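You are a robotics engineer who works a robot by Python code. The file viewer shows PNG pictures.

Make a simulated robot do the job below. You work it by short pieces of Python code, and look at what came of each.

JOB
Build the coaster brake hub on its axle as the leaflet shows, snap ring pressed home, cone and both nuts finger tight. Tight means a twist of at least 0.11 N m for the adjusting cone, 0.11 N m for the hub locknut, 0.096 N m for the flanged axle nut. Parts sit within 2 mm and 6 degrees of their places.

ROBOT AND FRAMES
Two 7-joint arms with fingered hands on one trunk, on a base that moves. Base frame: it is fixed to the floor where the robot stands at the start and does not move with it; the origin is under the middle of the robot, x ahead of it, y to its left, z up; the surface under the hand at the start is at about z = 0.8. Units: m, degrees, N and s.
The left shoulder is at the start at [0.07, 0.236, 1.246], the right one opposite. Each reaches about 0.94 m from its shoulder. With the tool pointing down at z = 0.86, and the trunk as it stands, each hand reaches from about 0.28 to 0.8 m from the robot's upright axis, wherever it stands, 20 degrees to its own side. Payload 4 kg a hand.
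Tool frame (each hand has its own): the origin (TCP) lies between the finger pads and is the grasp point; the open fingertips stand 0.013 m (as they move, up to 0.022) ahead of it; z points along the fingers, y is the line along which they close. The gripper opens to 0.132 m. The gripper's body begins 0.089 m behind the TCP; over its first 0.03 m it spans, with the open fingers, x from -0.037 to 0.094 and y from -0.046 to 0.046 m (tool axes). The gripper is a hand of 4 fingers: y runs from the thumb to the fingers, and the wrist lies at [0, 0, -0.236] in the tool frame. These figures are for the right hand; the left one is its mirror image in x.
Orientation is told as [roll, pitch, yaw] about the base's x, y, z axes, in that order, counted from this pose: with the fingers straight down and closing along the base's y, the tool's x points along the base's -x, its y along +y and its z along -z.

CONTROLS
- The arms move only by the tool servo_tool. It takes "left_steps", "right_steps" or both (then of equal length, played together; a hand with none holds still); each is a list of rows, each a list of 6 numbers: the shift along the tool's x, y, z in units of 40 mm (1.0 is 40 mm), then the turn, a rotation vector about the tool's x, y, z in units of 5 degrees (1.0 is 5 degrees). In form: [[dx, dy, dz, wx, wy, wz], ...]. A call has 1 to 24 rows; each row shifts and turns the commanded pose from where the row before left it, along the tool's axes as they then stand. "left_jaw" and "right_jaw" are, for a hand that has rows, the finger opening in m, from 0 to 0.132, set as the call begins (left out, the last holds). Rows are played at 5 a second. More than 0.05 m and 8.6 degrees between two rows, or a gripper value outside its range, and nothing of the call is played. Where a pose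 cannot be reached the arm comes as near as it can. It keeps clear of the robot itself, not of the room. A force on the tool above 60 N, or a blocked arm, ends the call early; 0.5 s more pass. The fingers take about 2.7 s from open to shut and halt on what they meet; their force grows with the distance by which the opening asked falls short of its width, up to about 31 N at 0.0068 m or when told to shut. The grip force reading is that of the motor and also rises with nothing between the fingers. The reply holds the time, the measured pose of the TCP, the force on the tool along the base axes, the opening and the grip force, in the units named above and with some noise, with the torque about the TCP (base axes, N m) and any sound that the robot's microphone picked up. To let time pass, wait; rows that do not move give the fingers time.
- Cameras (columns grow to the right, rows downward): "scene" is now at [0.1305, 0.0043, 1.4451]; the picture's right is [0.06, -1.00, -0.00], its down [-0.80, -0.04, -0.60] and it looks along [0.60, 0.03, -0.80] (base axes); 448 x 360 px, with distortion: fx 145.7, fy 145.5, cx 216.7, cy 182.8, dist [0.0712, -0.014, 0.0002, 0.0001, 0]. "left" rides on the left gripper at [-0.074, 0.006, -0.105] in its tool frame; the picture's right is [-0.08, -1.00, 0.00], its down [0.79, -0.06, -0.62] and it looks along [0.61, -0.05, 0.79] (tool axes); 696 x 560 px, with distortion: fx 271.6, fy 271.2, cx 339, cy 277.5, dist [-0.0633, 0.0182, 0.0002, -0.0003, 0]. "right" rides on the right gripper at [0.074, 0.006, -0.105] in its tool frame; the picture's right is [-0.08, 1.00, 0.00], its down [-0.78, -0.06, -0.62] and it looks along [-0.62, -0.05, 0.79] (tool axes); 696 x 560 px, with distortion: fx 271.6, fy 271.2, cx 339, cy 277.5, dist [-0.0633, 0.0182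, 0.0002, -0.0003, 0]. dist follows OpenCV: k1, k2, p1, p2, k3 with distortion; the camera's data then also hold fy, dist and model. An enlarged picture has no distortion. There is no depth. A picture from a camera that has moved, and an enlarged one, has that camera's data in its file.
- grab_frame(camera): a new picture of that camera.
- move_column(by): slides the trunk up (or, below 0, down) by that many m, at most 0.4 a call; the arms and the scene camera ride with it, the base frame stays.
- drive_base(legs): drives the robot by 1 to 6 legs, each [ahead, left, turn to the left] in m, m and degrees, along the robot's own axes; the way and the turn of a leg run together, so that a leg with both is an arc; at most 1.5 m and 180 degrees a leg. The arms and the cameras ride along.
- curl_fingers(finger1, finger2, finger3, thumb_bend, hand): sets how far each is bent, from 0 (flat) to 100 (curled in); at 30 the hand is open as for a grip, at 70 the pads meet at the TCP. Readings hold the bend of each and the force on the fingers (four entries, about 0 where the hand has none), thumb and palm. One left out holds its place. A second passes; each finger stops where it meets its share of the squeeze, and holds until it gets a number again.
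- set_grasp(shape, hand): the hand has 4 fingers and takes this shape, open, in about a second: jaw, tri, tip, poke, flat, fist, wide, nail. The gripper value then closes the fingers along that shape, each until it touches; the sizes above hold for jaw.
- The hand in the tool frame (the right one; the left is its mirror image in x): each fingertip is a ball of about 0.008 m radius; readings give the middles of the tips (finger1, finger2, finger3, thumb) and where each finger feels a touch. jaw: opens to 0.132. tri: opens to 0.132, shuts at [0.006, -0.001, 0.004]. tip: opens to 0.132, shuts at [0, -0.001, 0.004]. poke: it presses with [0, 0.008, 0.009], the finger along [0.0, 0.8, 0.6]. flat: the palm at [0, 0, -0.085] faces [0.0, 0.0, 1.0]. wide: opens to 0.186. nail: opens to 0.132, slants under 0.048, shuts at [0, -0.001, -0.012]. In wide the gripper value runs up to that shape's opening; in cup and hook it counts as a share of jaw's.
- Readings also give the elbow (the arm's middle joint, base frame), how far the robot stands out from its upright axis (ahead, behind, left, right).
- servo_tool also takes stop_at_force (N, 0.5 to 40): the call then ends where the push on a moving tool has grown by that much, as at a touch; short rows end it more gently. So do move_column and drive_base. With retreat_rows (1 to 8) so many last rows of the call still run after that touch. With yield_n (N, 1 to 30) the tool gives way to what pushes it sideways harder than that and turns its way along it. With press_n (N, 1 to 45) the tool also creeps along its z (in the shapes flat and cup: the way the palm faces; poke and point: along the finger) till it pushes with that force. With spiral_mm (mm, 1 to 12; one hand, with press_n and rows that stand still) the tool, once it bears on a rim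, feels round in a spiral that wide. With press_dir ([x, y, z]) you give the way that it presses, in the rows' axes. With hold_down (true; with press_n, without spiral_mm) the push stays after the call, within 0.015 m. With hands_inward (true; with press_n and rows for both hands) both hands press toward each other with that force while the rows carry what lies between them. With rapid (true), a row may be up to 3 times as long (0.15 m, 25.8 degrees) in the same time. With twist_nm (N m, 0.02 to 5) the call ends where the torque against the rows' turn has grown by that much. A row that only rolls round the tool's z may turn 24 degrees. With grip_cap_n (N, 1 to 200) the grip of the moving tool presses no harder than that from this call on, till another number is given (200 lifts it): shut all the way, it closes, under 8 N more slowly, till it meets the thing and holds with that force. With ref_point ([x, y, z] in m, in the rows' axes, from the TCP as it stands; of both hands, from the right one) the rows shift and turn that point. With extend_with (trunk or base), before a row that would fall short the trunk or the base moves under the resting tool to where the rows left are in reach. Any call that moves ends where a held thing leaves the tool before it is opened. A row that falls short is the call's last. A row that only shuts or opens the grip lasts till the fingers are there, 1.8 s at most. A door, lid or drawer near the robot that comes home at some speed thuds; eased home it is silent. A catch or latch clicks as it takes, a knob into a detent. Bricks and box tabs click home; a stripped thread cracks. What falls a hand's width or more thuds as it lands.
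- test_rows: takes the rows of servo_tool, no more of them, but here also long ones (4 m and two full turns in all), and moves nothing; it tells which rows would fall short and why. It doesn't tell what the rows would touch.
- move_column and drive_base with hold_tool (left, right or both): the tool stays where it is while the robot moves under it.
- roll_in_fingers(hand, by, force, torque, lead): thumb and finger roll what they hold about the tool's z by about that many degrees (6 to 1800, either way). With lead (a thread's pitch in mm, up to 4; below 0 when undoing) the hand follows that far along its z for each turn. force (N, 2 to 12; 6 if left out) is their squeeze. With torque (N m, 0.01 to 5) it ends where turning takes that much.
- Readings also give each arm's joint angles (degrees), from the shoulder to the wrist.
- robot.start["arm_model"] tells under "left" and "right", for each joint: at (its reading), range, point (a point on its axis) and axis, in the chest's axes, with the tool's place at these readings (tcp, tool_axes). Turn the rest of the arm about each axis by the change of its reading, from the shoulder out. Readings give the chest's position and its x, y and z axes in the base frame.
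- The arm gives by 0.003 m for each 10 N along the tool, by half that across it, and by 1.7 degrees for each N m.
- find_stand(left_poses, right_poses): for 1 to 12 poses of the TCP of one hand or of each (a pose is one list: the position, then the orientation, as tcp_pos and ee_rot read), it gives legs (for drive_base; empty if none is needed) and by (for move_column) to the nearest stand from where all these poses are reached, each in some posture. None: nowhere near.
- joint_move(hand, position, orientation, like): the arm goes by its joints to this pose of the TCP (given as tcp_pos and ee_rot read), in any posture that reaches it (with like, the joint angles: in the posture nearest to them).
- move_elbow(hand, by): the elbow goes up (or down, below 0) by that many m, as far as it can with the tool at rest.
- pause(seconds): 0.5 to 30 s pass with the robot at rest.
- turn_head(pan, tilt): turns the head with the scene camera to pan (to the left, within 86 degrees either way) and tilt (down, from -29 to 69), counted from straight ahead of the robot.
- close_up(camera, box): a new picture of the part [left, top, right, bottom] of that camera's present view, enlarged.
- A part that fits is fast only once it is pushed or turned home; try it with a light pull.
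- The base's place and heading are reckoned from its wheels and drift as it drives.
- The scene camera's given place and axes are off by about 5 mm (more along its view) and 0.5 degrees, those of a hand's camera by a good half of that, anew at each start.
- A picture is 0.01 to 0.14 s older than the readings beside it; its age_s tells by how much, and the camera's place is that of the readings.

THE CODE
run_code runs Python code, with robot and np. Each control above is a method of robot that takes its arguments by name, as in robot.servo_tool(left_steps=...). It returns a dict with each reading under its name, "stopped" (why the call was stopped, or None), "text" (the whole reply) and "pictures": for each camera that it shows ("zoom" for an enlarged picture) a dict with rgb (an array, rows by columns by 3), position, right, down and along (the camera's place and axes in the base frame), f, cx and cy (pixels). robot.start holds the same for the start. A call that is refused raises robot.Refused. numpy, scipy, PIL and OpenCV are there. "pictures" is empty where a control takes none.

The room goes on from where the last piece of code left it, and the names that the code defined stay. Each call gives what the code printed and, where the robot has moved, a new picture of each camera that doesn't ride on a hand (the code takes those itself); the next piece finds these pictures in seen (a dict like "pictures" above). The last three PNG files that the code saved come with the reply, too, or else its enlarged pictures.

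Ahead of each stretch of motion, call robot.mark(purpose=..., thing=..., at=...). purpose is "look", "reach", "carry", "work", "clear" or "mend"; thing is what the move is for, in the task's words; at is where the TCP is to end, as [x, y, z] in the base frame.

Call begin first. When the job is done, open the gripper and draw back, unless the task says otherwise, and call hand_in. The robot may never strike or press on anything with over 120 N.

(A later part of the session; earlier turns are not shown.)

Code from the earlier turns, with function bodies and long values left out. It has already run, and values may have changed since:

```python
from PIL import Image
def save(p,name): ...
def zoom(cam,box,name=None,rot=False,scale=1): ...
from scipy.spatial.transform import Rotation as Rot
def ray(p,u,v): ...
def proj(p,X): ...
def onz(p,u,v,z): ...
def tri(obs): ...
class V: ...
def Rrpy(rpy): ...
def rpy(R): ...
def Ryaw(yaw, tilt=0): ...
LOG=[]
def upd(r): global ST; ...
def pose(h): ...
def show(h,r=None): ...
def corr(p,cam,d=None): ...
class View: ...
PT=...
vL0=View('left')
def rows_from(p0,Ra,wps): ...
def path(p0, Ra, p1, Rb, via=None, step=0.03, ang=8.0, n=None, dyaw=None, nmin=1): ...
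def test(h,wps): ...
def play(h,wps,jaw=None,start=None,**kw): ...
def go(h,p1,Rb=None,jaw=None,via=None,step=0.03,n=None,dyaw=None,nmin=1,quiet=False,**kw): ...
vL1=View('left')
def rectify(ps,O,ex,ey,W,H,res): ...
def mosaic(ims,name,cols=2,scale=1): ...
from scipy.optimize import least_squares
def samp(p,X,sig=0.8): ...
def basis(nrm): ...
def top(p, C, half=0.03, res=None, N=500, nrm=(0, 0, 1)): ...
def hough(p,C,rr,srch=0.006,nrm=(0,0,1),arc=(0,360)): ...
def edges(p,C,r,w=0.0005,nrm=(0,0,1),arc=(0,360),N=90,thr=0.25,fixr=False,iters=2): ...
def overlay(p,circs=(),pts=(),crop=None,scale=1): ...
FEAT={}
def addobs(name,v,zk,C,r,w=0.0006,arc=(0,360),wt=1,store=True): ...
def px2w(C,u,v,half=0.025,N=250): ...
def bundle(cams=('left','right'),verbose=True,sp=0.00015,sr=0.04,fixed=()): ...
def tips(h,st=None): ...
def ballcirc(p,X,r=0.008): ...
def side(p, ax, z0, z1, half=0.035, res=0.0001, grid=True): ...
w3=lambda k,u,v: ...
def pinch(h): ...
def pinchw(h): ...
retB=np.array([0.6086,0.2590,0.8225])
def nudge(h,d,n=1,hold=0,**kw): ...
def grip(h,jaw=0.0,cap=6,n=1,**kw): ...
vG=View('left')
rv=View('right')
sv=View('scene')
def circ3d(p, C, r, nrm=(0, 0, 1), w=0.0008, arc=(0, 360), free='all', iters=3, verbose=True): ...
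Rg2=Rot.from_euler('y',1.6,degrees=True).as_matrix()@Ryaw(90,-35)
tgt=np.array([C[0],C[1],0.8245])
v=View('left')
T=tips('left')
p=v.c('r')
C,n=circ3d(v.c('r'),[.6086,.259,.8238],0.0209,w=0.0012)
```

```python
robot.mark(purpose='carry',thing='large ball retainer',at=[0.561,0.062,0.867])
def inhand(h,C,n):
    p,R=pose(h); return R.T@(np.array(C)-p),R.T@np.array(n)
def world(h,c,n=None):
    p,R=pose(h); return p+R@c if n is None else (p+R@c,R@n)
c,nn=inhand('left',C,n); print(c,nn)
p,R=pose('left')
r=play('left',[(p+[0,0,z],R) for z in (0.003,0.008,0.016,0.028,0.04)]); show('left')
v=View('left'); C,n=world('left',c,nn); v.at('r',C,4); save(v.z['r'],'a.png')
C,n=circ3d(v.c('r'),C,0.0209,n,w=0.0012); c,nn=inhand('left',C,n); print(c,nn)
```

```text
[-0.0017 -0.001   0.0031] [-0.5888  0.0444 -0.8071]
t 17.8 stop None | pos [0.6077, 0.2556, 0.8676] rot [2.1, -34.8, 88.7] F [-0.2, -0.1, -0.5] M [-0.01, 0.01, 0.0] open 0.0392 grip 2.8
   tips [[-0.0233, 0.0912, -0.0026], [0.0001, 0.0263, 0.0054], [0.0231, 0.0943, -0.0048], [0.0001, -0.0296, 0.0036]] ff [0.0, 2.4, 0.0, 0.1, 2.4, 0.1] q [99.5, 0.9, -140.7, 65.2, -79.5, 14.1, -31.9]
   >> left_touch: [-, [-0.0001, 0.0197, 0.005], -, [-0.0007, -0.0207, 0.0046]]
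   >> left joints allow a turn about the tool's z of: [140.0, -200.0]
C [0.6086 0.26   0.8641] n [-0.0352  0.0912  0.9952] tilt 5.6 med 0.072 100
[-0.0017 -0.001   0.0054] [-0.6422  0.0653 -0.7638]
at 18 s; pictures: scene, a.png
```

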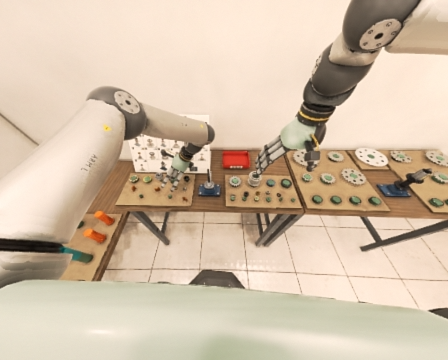

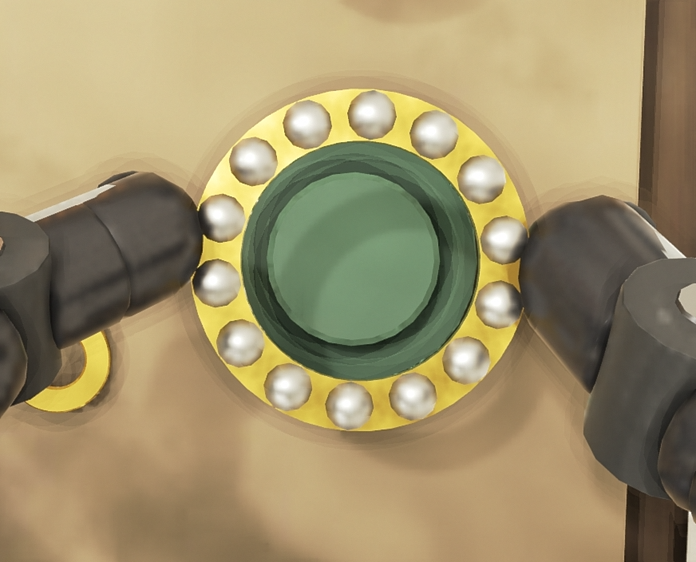

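```python
C,n=circ3d(v.c('r'),C,0.0145,(0,0,1),w=0.0008)
c=np.array([-0.0017,-0.001,0.0045])
AX=FEAT['tip'][:2].copy(); ZT=FEAT['tip'][2]
Rp=Rot.from_euler('z',-90,degrees=True).as_matrix()@Rg2
p,R=pose('left'); tgt=np.r_[AX,0.992]-Rp@c
r=go('left',tgt,Rp,via=[[0.60,0.24,0.97],[0.58,0.16,1.005]],n=14)
vL3=View('left'); save(vL3.full,'a.png'); vL3.at('r',np.r_[AX,0.985],4); save(vL3.z['r'],'b.png')
```

```text
C [0.609  0.2598 0.8604] n [-0.1831 -0.2014  0.9622] tilt 15.8 med 0.072 94
t 21.1 stop None | pos [0.5568, 0.0638, 0.9942] rot [1.8, -34.9, -0.8] F [1.4, 0.9, 0.6] M [-0.02, 0.03, 0.01] open 0.0392 grip 2.8
   tips [[-0.0233, 0.0912, -0.0026], [0.0001, 0.0263, 0.0054], [0.0226, 0.0951, -0.0058], [0.0001, -0.0296, 0.0036]] ff [0.0, 2.5, 0.0, 0.0, 2.4, 0.0] q [125.9, 10.5, -127.1, 120.3, -58.1, -16.6, -75.8]
   >> left_touch: [-, [0.0004, 0.0199, 0.0048], -, [-0.0003, -0.0213, 0.0035]]
   >> left joints allow a turn about the tool's z of: [100.0, -250.0]
   err mm [-0.2011  0.5587 -0.538 ] deg [-0.124   0.0864  0.2324]
at 21 s; pictures: scene, a.png, b.png
```

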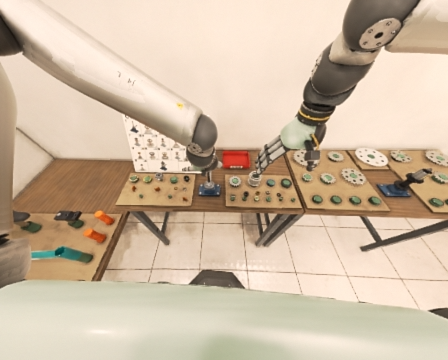

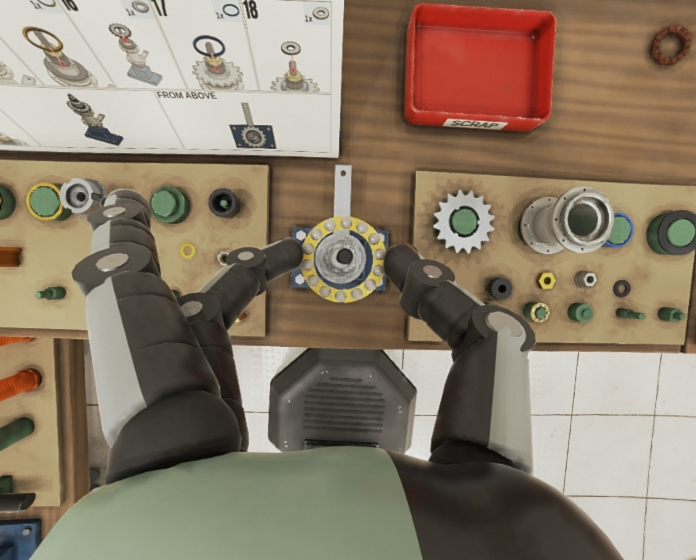

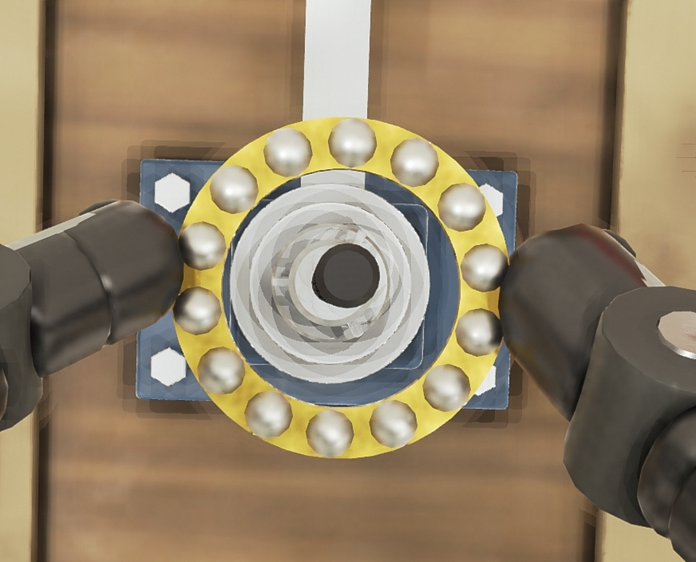

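```python
for k in ['tip','bwash','clutch','sprocket','cone','lnut','fnut','kwash','sret','shell','snap','dust','shoe1','retA','spacer','driver','awash']: vL3.at(k,FEAT[k][:3] if k in FEAT else PT[k])
for k in ['tip','bwash','lnut','fnut','kwash']:
    addobs(k,vL3,k,FEAT[k][:3],FEAT[k][3],w=0.0006 if k!='tip' else 0.0005)
ims=[overlay(vL3.c(k),[(FEAT[k][:3],FEAT[k][3])]) for k in ['tip','lnut']]
C,n=world('left',c,np.array([-0.574,0.028,-0.819])); C,n=circ3d(vL3.c('r'),C,0.0209,n,w=0.001); ims.append(overlay(vL3.c('r'),[(C,0.0209,n)]))
ims.append(vL3.z['shell'])
mosaic(ims,'a.png')
```

```text
tip 16 [0.5615 0.0622 0.9691] 3.87 55 / 90 0.136
bwash 16 [0.5594 0.239  0.8088] 9.29 74 / 90 0.054
lnut 16 [ 0.5538 -0.1875  0.8137] 4.85 75 / 90 0.058
fnut 16 [ 0.5593 -0.2377  0.8187] 4.83 85 / 90 0.046
kwash 16 [ 0.5504 -0.2915  0.809 ] 11.23 58 / 90 0.115
C [0.5602 0.0634 0.9911] n [0.0009 0.0113 0.9999] tilt 0.6 med 0.018 95
at 21 s; pictures: a.png
```

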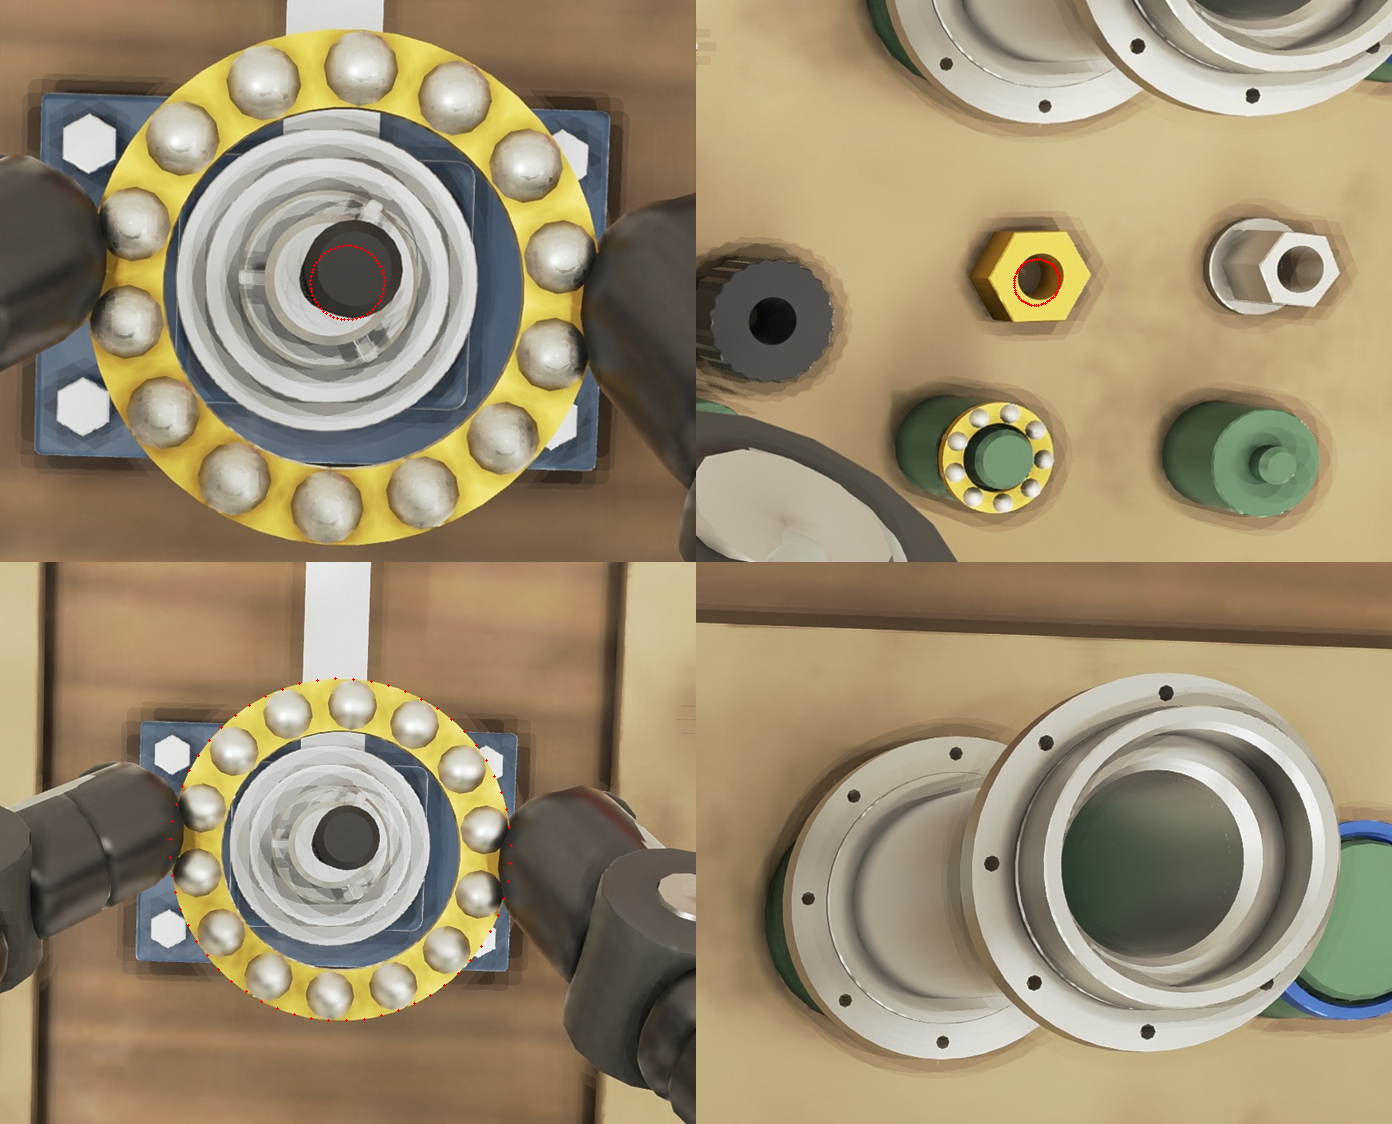

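```python
addobs('tip',vL3,'tip',FEAT['tip'][:3]+[0.001,-0.0004,0],0.0035,w=0.0004)
vL3.z['foot']=vL3.z['tip']
addobs('flange',vL3,'foot',np.r_[AX+[0.0012,-0.0003],0.853],0.025,w=0.0007,arc=(30,330))
addobs('flange',vL0,'foot',np.r_[AX,0.853],0.025,w=0.0006,arc=[(-10,40),(150,240)])
addobs('flange',vL1,'foot',np.r_[AX,0.853],0.025,w=0.0007,arc=[(15,200)])
bundle(sp=0.00025,sr=0.06)
mosaic([overlay(v.c('foot'),[(FEAT['flange'][:3],FEAT['flange'][3])]) for v in (vL0,vL1,vL3)]+[top(vL3.c('foot'),np.r_[AX,0.874],0.02,N=560)],'a.png')
```

```text
tip 16 [0.5624 0.0617 0.9691] 3.51 90 / 90 0.02
flange 16 [0.5623 0.0618 0.853 ] 25.04 69 / 75 0.042
flange 0 [0.561  0.0617 0.853 ] 24.92 29 / 36 0.042
flange 3 [0.5611 0.0631 0.853 ] 25.05 34 / 47 0.063
left [-0.83 -0.25 -0.36 -3.88 -1.24 -1.81] sd [0.37 0.38 0.5  1.03 1.16 1.39]
right [-2.07  2.62  0.78  0.09  0.71  2.15] sd [1.11 1.59 1.02 3.39 2.06 1.8 ]
bwash [558.91 238.28 809.25   9.25] sd [0.29 0.28 0.68 0.03]
clutch [611.83 188.2  836.72  15.08] sd [0.32 0.49 0.97 0.1 ]
drv15 [606.24 328.65 856.93  14.8 ] sd [0.37 0.28 0.57 0.04]
flange [561.72  61.24 852.7   25.09] sd [0.34 0.4  0.65 0.04]
fnut [ 559.14 -238.97  818.73    4.86] sd [0.73 1.02 1.09 0.03]
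kwash [ 550.49 -293.    809.05   11.2 ] sd [0.8  1.23 1.19 0.06]
lnut [ 553.66 -188.56  813.83    4.86] sd [0.65 0.87 1.03 0.03]
retB [609.06 258.61 824.27  20.98] sd [0.33 0.3  0.68 0.07]
sret [ 515.9  -176.84  824.22    6.19] sd [0.63 0.84 1.02 0.05]
st2 [503.69 254.58 820.02   8.26] sd [0.32 0.26 0.68 0.07]
tip [561.46  61.4  969.64   3.51] sd [0.33 0.38 0.63 0.02]
[('bwash', 0, 0.48), ('bwash', 3, 0.42), ('bwash', 1, 0.52), ('tip', 0, 0.38), ('tip', 3, 0.27), ('kwash', 3, 0.56), ('kwash', 1, 0.26), ('lnut', 0, 0.25), ('lnut', 3, 0.28), ('lnut', 1, 0.17), ('fnut', 0, 0.27), ('fnut', 3, 0.28), ('fnut', 1, 0.2), ('sret', 0, 0.28), ('sret', 1, 0.3), ('retB', 3, 0.26), ('retB', 6, 0.28), ('drv15', 3, 0.85), ('drv15', 6, 1.18), ('clutch', 3, 0.33), ('clutch', 6, 0.23), ('st2', 3, 0.37), ('st2', 6, 0.39), ('bwash', 6, 0.47), ('bwash', 16, 0.35), ('lnut', 16, 0.28), ('fnut', 16, 0.25), ('kwash', 16, 0.56), ('tip', 16, 0.25), ('flange', 16, 0.44), ('flange', 0, 1.25), ('flange', 3, 0.43)]
{0: array([ 0.9, -0.6,  0.9,  0.1,  0.1, -0.1]), 1: array([ 0.1, -0.1,  0. ,  0.1,  0. , -0. ]), 3: array([ 0.7, -0.6, -0.3, -1.2, -0.2, -0.9]), 6: array([-0.9,  0.9,  0.2, -0.3, -0.1,  0.6]), 16: array([-0.8,  0.5, -0.8, -0.3, -1.5,  0.3])}
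cost 62.94931597125856
at 21 s; pictures: a.png
```

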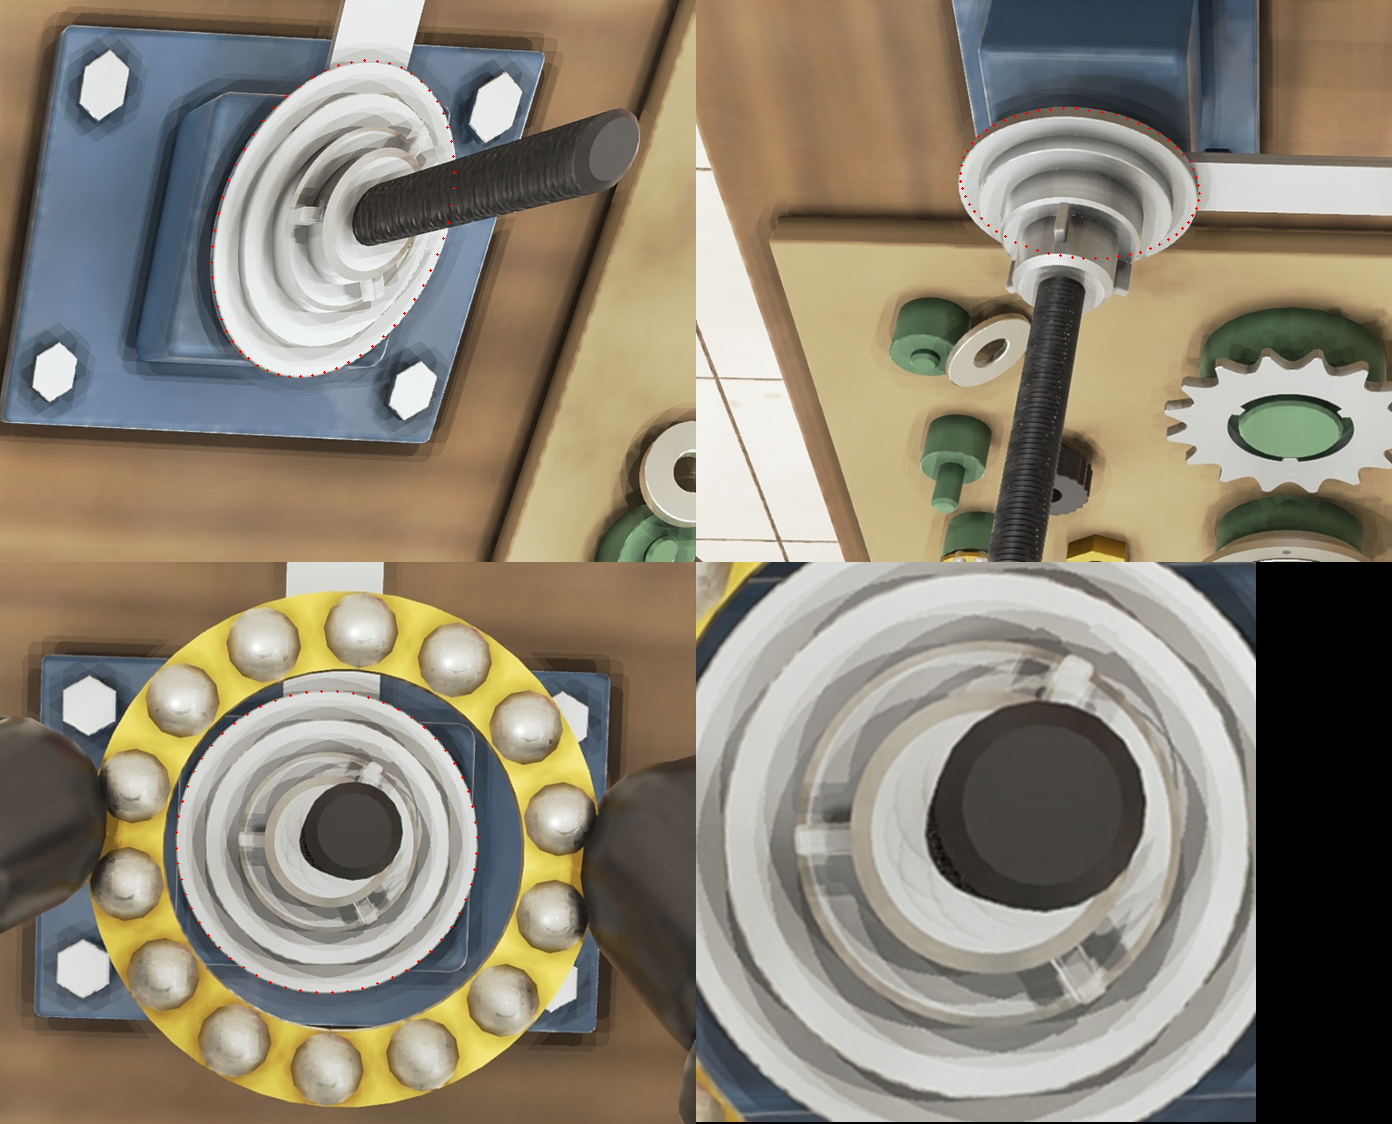

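```python
AX=np.array([0.5616,0.0613]); ZT=0.9696
C,n=circ3d(vL3.c('r'),C,0.0209,n,w=0.001); c,nn=inhand('left',C,n); print(c,nn)
p,R=pose('left'); tgt=np.r_[AX,0.883]-R@c
r=go('left',tgt,R,n=7)
def check_ring(h,c,nn,r_,zf=0.8527,rf=0.0251,arc=(0,360),mag=4,name='a.png',farc=(0,360)):
    v=View(h); C,n=world(h,c,nn); v.at('r',C,mag); p=v.c('r')
    C,n=circ3d(p,C,r_,n,w=0.001,arc=arc)
    Image.fromarray(overlay(p,[(C,r_,n),(np.r_[AX,zf],rf),(np.r_[AX,ZT],0.0035)],scale=1.5)).save(name)
    return v,C,n
v,C,n=check_ring('left',c,nn,0.0209)
```

```text
C [0.5593 0.063  0.9918] n [-0.0403  0.0332  0.9986] tilt 3.0 med 0.016 96
[-0.0007 -0.0009  0.0034] [-0.5379  0.059  -0.8409]
t 22.8 stop None | pos [0.5594, 0.063, 0.8839] rot [2.0, -35.0, -1.0] F [0.2, 0.0, 1.1] M [-0.03, 0.0, 0.02] open 0.0392 grip 3.1
   tips [[-0.0233, 0.0912, -0.0026], [0.0001, 0.0263, 0.0054], [0.0226, 0.0951, -0.0058], [0.0001, -0.0296, 0.0036]] ff [0.0, 2.4, 0.1, 0.0, 2.3, 0.0] q [108.4, 9.2, -129.4, 113.3, -57.6, -30.9, -79.6]
   >> left_touch: [-, [-0.0004, 0.0207, 0.0051], -, [-0.0008, -0.0209, 0.0045]]
   >> left joints allow a turn about the tool's z of: [100.0, -260.0]
   err mm [ 0.3276  0.8658 -1.548 ] deg [ 0.1623 -0.1026 -0.0854]
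C [0.562  0.0631 0.886 ] n [0.011  0.2126 0.9771] tilt 12.3 med 0.024 88
at 23 s; pictures: scene, a.png
```

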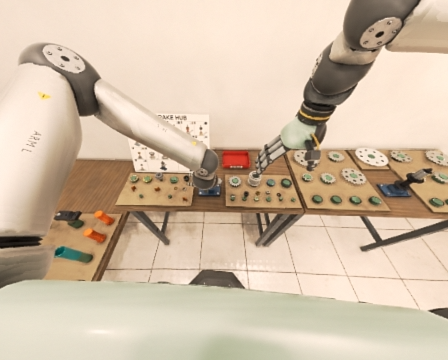

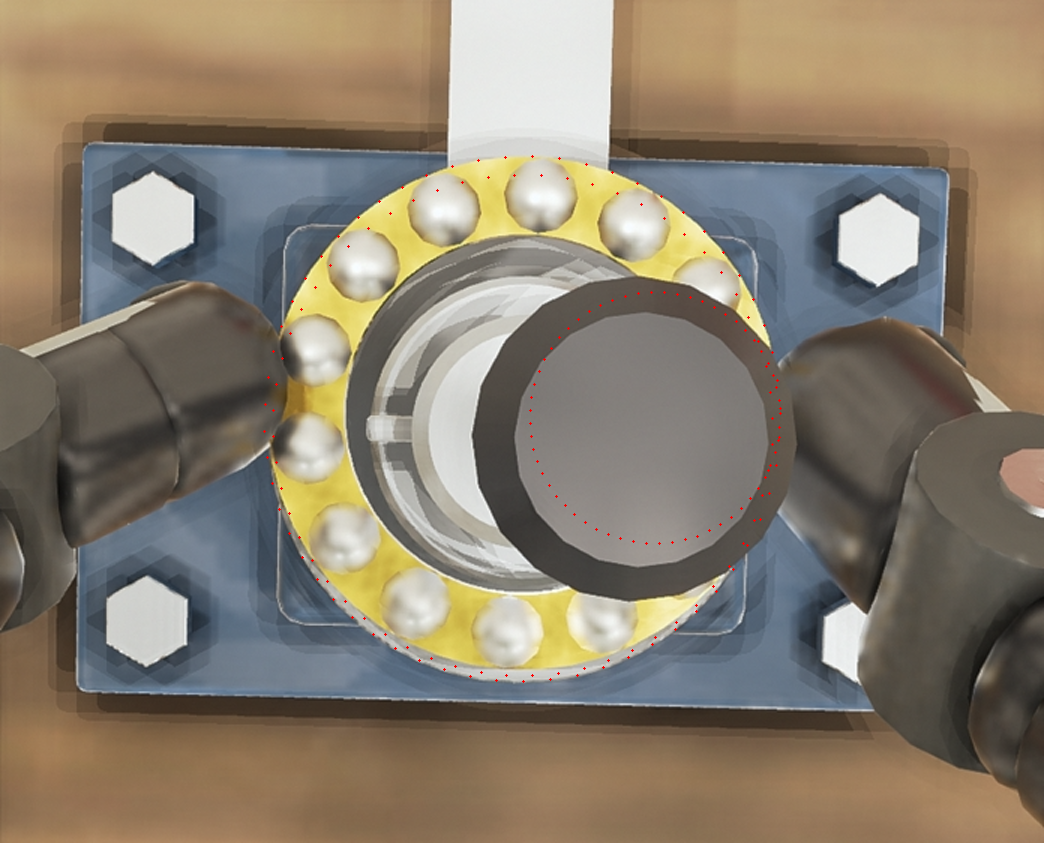

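```python
def axle_in(v,zk='r',w=0.001,arc=(0,360),guess=None):
    e=edges(v.c(zk),np.r_[AX if guess is None else guess,ZT],0.0035,w=w,arc=arc,iters=3); print('axle',e['C'],round(e['r']*1000,2),e['n'],round(e['rms'],3)); return e['C'][:2]
a=axle_in(v,w=0.0004,guess=AX+[-0.0005,0.0004])
C=world('left',c); print(C)
d=np.r_[a-C[:2],0]; print(d)
p,R=pose('left')
r=play('left',[(p+d+[0,0,-0.004],R),(p+d+[0,0,-0.009],R),(p+d+[0,0,-0.014],R),(p+d+[0,0,-0.0185],R)],stop_at_force=2.5); show('left')
print(world('left',c))
v=View('left'); v.at('r',world('left',c),3); save(v.z['r'],'a.png')
rv=View('right'); rv.at('r',np.r_[AX,0.87]); sv=View('scene'); sv.at('r',np.r_[AX,0.87]); mosaic([v.z['r'],rv.z['r']],'a.png')
```

```text
axle [0.561  0.0616 0.9696] 3.53 90 0.013
[0.5619 0.0622 0.8815]
[-0.001  -0.0005  0.    ]
t 24.0 stop None | pos [0.5586, 0.0626, 0.8672] rot [2.0, -35.0, -0.9] F [-0.8, -1.3, 0.4] M [0.01, 0.02, 0.0] open 0.0392 grip 3.4
   tips [[-0.0233, 0.0912, -0.0026], [0.0001, 0.0263, 0.0054], [0.0226, 0.0951, -0.0058], [0.0001, -0.0296, 0.0036]] ff [0.1, 2.2, 0.0, 0.1, 3.2, 0.0] q [103.0, 10.9, -127.2, 111.3, -59.3, -34.6, -82.2]
   >> left_touch: [-, [0.0006, 0.0201, 0.0051], -, [0.001, -0.022, 0.0032]]
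   >> left joints allow a turn about the tool's z of: [100.0, -270.0]
[0.5611 0.0618 0.8648]
at 24 s; pictures: scene, a.png
```

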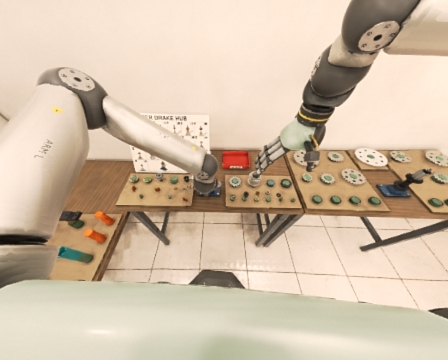

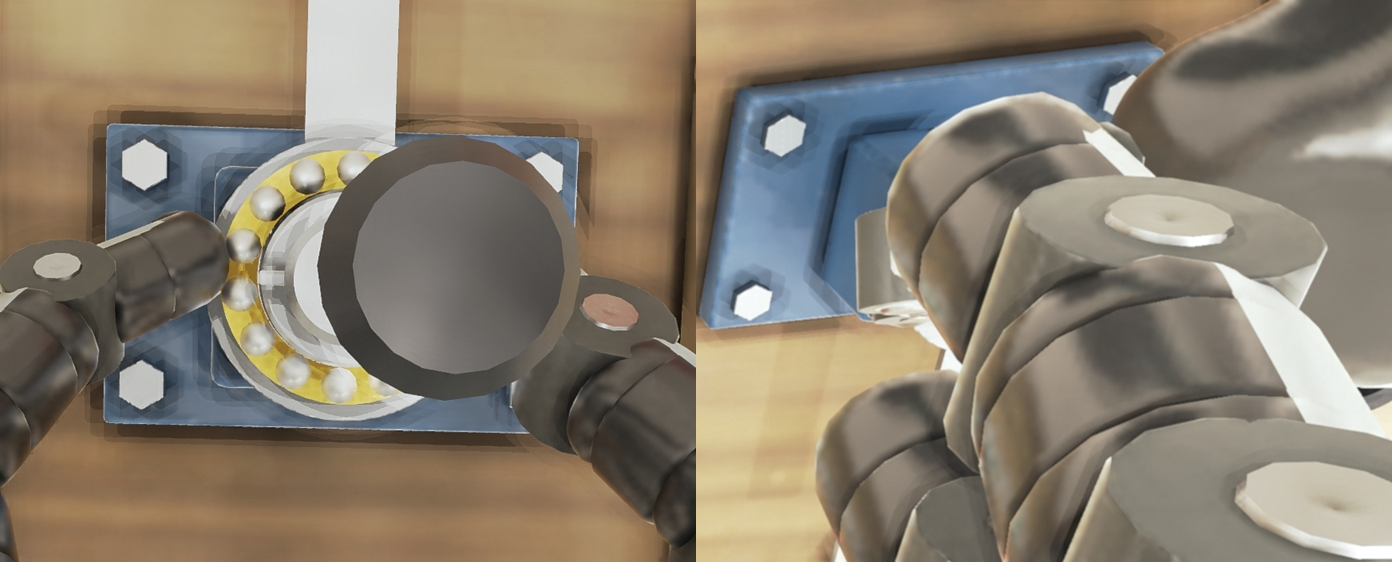

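```python
robot.mark(purpose='clear',thing='large ball retainer',at=[0.53,0.09,0.99])
upd(robot.set_grasp(shape='nail',hand='left')); show('left')
v=View('left'); v.at('r',np.r_[AX,0.86],3); save(v.z['r'],'b.png')
BW=FEAT['bwash'][:3].copy(); ZM=0.8082
robot.mark(purpose='reach',thing='brass washer',at=[float(BW[0]),float(BW[1]),0.805])
Rw=Ryaw(46)
p,R=pose('left')
w1=path(p,R,p+[-0.035,0.005,0.04],R,n=3)
w2=path(w1[-1][0],R,[BW[0],BW[1],0.87],Rw,via=[[0.52,0.12,0.93],[0.545,0.21,0.92]],n=9)
r=play('left',w1+w2,jaw=0.10); show('left')
v=View('left'); save(v.full,'a.png')
```

```text
t 24.9 stop None | pos [0.5586, 0.063, 0.8671] rot [2.0, -35.0, -0.9] F [0.1, -0.3, 0.2] M [0.02, -0.03, 0.01] open 0.1307 grip 0.1
   tips [[-0.0226, 0.0965, -0.0076], [0.0004, 0.0718, 0.0055], [0.0229, 0.1008, -0.0102], [0.0, -0.0717, 0.0048]] ff [0.0, 0.0, 0.0, 0.0, 0.0, 0.0] q [103.0, 10.9, -127.2, 111.3, -59.3, -34.6, -82.2]
t 28.4 stop None | pos [0.5597, 0.2374, 0.8699] rot [-0.1, 0.1, 46.0] F [0.0, 0.5, -0.2] M [-0.03, 0.01, -0.01] open 0.1002 grip 0.1
   tips [[-0.0235, 0.1016, -0.0105], [0.0001, 0.0577, 0.0042], [0.0232, 0.1008, -0.0109], [-0.0001, -0.0603, 0.0018]] ff [0.0, 0.0, 0.0, 0.0, 0.0, 0.0] q [103.5, 35.3, -122.8, 93.4, -64.4, 9.3, -77.0]
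   >> left joints allow a turn about the tool's z of: [100.0, -250.0]
at 28 s; pictures: scene, b.png, a.png
```

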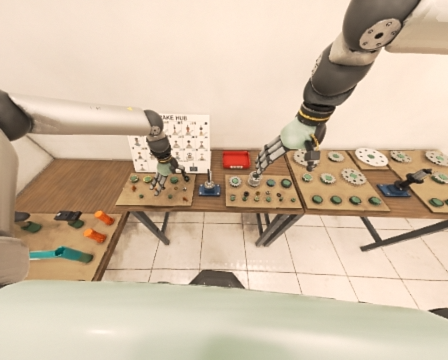

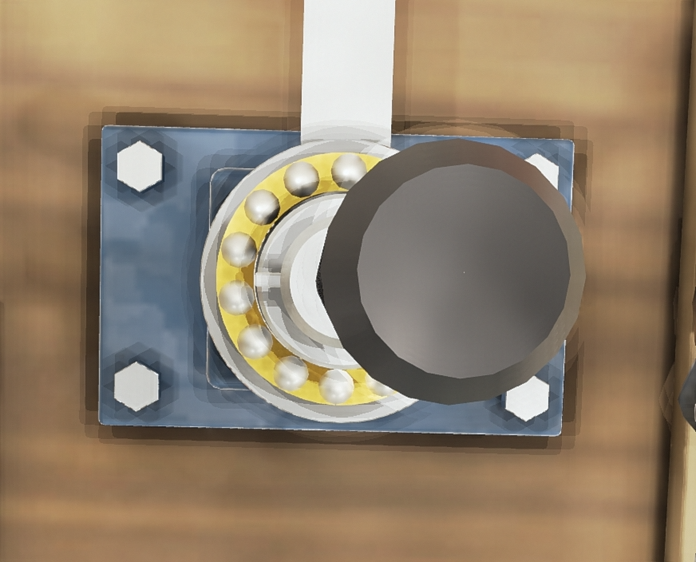

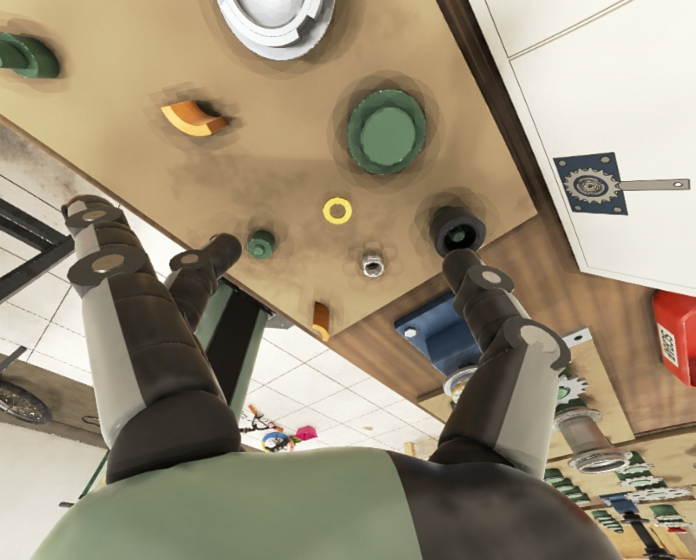

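```python
vL4=View('left')
for k in ['bwash','spring','shoe2','shoe3','st2','clutch']: vL4.at(k,FEAT[k][:3] if k in FEAT else PT[k])
e=addobs('bwash',vL4,'bwash',BW,0.00925,w=0.001)
p,R=pose('left')
r=play('left',path(p,R,[e['C'][0],e['C'][1],0.84],Rw,n=5)+[(np.array([e['C'][0],e['C'][1],0.84]),Rw)]*2,jaw=0.029); show('left')
v=View('left'); v.at('h',pinchw('left')+[0,0,0.01],1.8); T=tips('left'); p=v.c('h')
sv=View('scene'); sv.at('r',np.r_[AX,0.88]); sv.at('h',pinchw('left'))
mosaic([overlay(p,[ballcirc(p,T[1]),ballcirc(p,T[3],0.009)],[T[1],T[3]],scale=2)],'a.png',cols=1)
mosaic([sv.z['r'],sv.z['h']],'b.png',scale=1.5)
```

```text
bwash 23 [0.5587 0.2374 0.8093] 9.22 70 / 90 0.021
t 30.2 stop None | pos [0.5595, 0.237, 0.8389] rot [-0.1, 0.1, 46.0] F [0.6, 0.4, 0.7] M [-0.02, -0.03, 0.05] open 0.0314 grip 0.1
   tips [[-0.0232, 0.0994, -0.0101], [0.0003, 0.0236, -0.0106], [0.0232, 0.1008, -0.0109], [-0.0001, -0.0257, -0.0124]] ff [0.0, 0.0, 0.1, 0.0, 0.0, 0.0] q [100.0, 34.6, -123.5, 91.5, -61.9, 7.3, -77.7]
   >> left joints allow a turn about the tool's z of: [100.0, -260.0]
at 30 s; pictures: scene, a.png, b.png
```

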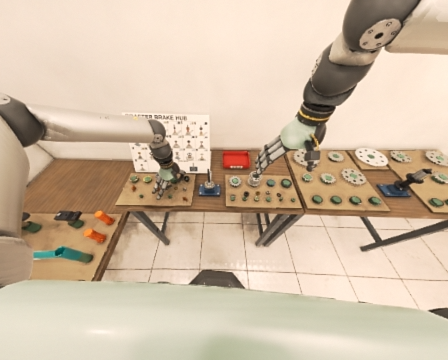

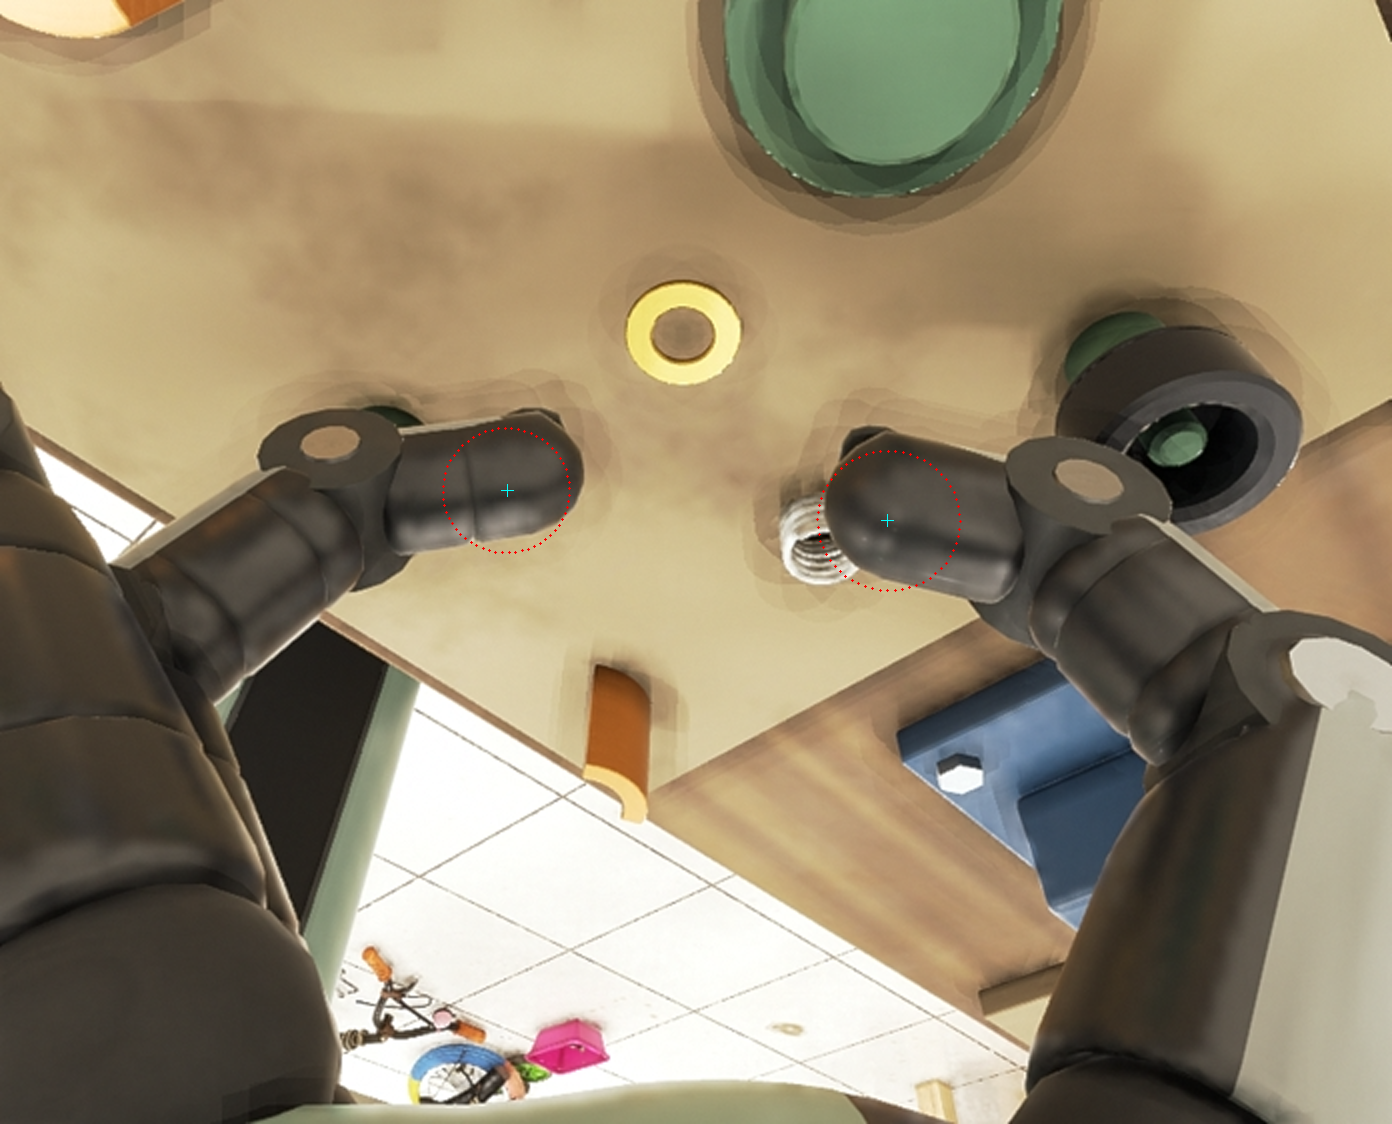

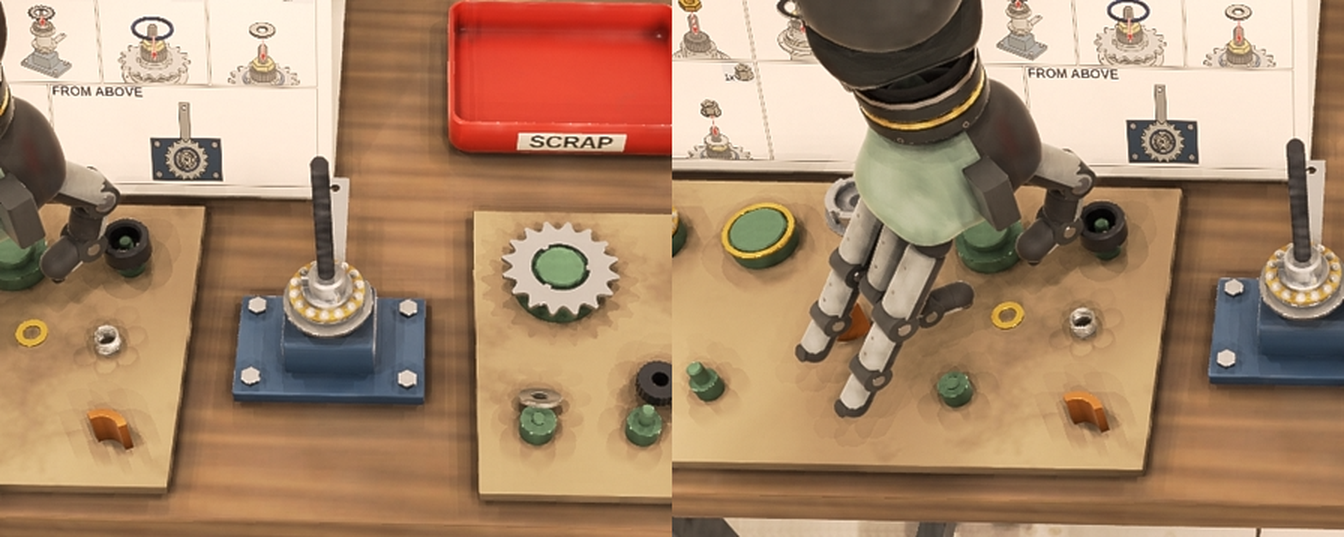

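```python
def toolplane(v,zk,u,vv,x,scale=1):
    p=v.c(zk); o,d=ray(p,(u+.5)/scale-.5,(vv+.5)/scale-.5); P=np.array(v.st[v.cam+'_tcp_pos']); R=Rrpy(v.st[v.cam+'_ee_rot'])
    o=R.T@(o-P); d=R.T@d; return o+d*(x-o[0])/d[0]
for nme,(u,vv),x in [('f dip',(331,441),-0.0125),('f dip edge',(258,455),-0.0115),('t ip',(1088,481),-0.0135),('t ip edge',(1170,500),-0.0125),('t mcp',(1345,680),-0.0145),('f nail',(553,412),-0.003),('t nail',(853,430),-0.003),('f end',(583,470),0),('t end',(826,495),0)]:
    print(nme,toolplane(v,'h',u,vv,x,2))
p,R=pose('left')
for k in ['clutch','st2']: print(k,R.T@(FEAT[k][:3]-np.r_[BW[:2],0.804]))
print('spring',R.T@(np.array([.5535,.191,.82])-np.r_[BW[:2],0.804]))
v.at('w',BW); e=edges(v.c('w'),BW,0.00925,w=0.0012); print(e['C'],e['r'], pinchw('left'))
```

```text
f dip [-0.0125  0.0413 -0.0196]
f dip edge [-0.0115  0.0488 -0.0217]
t ip [-0.0135 -0.0452 -0.0193]
t ip edge [-0.0125 -0.0548 -0.0206]
t mcp [-0.0145 -0.0586 -0.0488]
f nail [-0.003   0.0192  0.0031]
t nail [-0.003  -0.0229  0.0036]
f end [ 0.      0.0142 -0.0057]
t end [ 0.     -0.0182 -0.0078]
clutch [-0.0007 -0.0729 -0.0326]
st2 [ 0.0267  0.051  -0.0161]
spring [ 0.0378 -0.029  -0.0159]
[0.5598 0.2388 0.8093] 0.009185673428247585 [0.5598 0.2366 0.8504]
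at 30 s; pictures: 211_zoom.png
```

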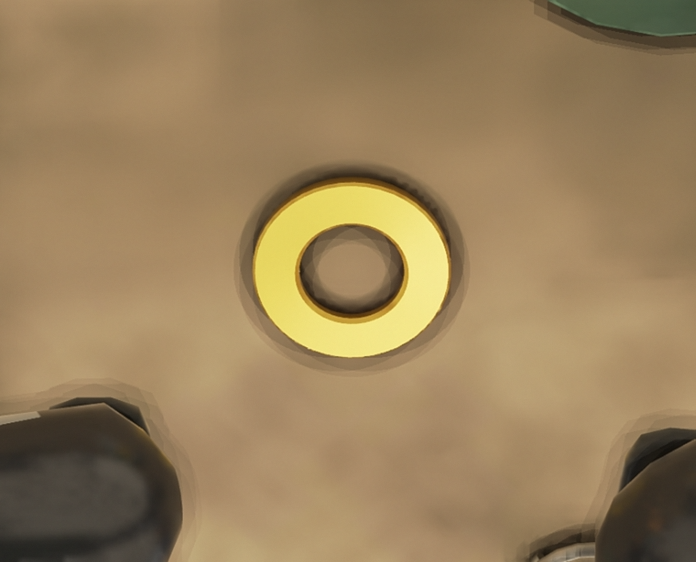

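```python
A=np.array([l['right_tcp_pos'] for l in LOG]); print(A.std(0)*1000, (A-A.mean(0)).T.round(4)*1000)
Rw=Ryaw(70); tg=np.array([0.5592,0.2381,0.816])-Rw@np.array([0,-0.0008,0])
p,R=pose('left')
w=path(p,R,[tg[0],tg[1],0.828],Rw,n=4)+[(np.r_[tg[:2],0.821],Rw),(tg,Rw),(tg,Rw)]
r=play('left',w,jaw=0.026); show('left')
v=View('left'); v.at('h',pinchw('left'),2.2); T=tips('left'); p=v.c('h')
v.at('w',BW); e=edges(v.c('w'),BW,0.00925,w=0.0015,iters=3); print(e['C'],e['r'], pinchw('left'))
mosaic([overlay(p,[ballcirc(p,T[1]),ballcirc(p,T[3],0.009)],[T[1],T[3]],scale=2)],'a.png',cols=1)
```

```text
[0.3078 0.1637 0.3648] [[ 0.6  0.6  0.5  0.2 -0.2 -0.2 -0.3 -0.2 -0.1 -0.2 -0.1 -0.2 -0.2 -0.2 -0.2  0.3  0.3]
 [ 0.2  0.3  0.3 -0.2  0.1  0.1  0.1  0.1  0.1 -0.   0.1 -0.1 -0.1 -0.2  0.1 -0.2 -0.2]
 [ 0.3 -0.2 -0.1 -0.1 -0.1 -0.1 -0.  -0.1 -0.1 -0.1 -0.2 -0.1 -0.  -0.2 -0.1  1.   1. ]]
t 31.8 stop None | pos [0.5593, 0.2395, 0.8166] rot [0.0, -0.6, 70.0] F [0.5, -0.5, 0.8] M [0.02, -0.01, 0.01] open 0.0264 grip 0.1
   tips [[-0.0234, 0.0973, -0.0078], [-0.0006, 0.0209, -0.0112], [0.0222, 0.0992, -0.0092], [-0.0004, -0.023, -0.0132]] ff [0.0, 0.1, 0.1, 0.0, 0.1, 0.1] q [95.2, 34.7, -120.8, 89.4, -62.4, 3.9, -55.3]
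   >> left joints allow a turn about the tool's z of: [120.0, -230.0]
[0.5585 0.2372 0.8093] 0.009249322211204647 [0.5599 0.2397 0.8288]
at 32 s; pictures: scene, a.png
```

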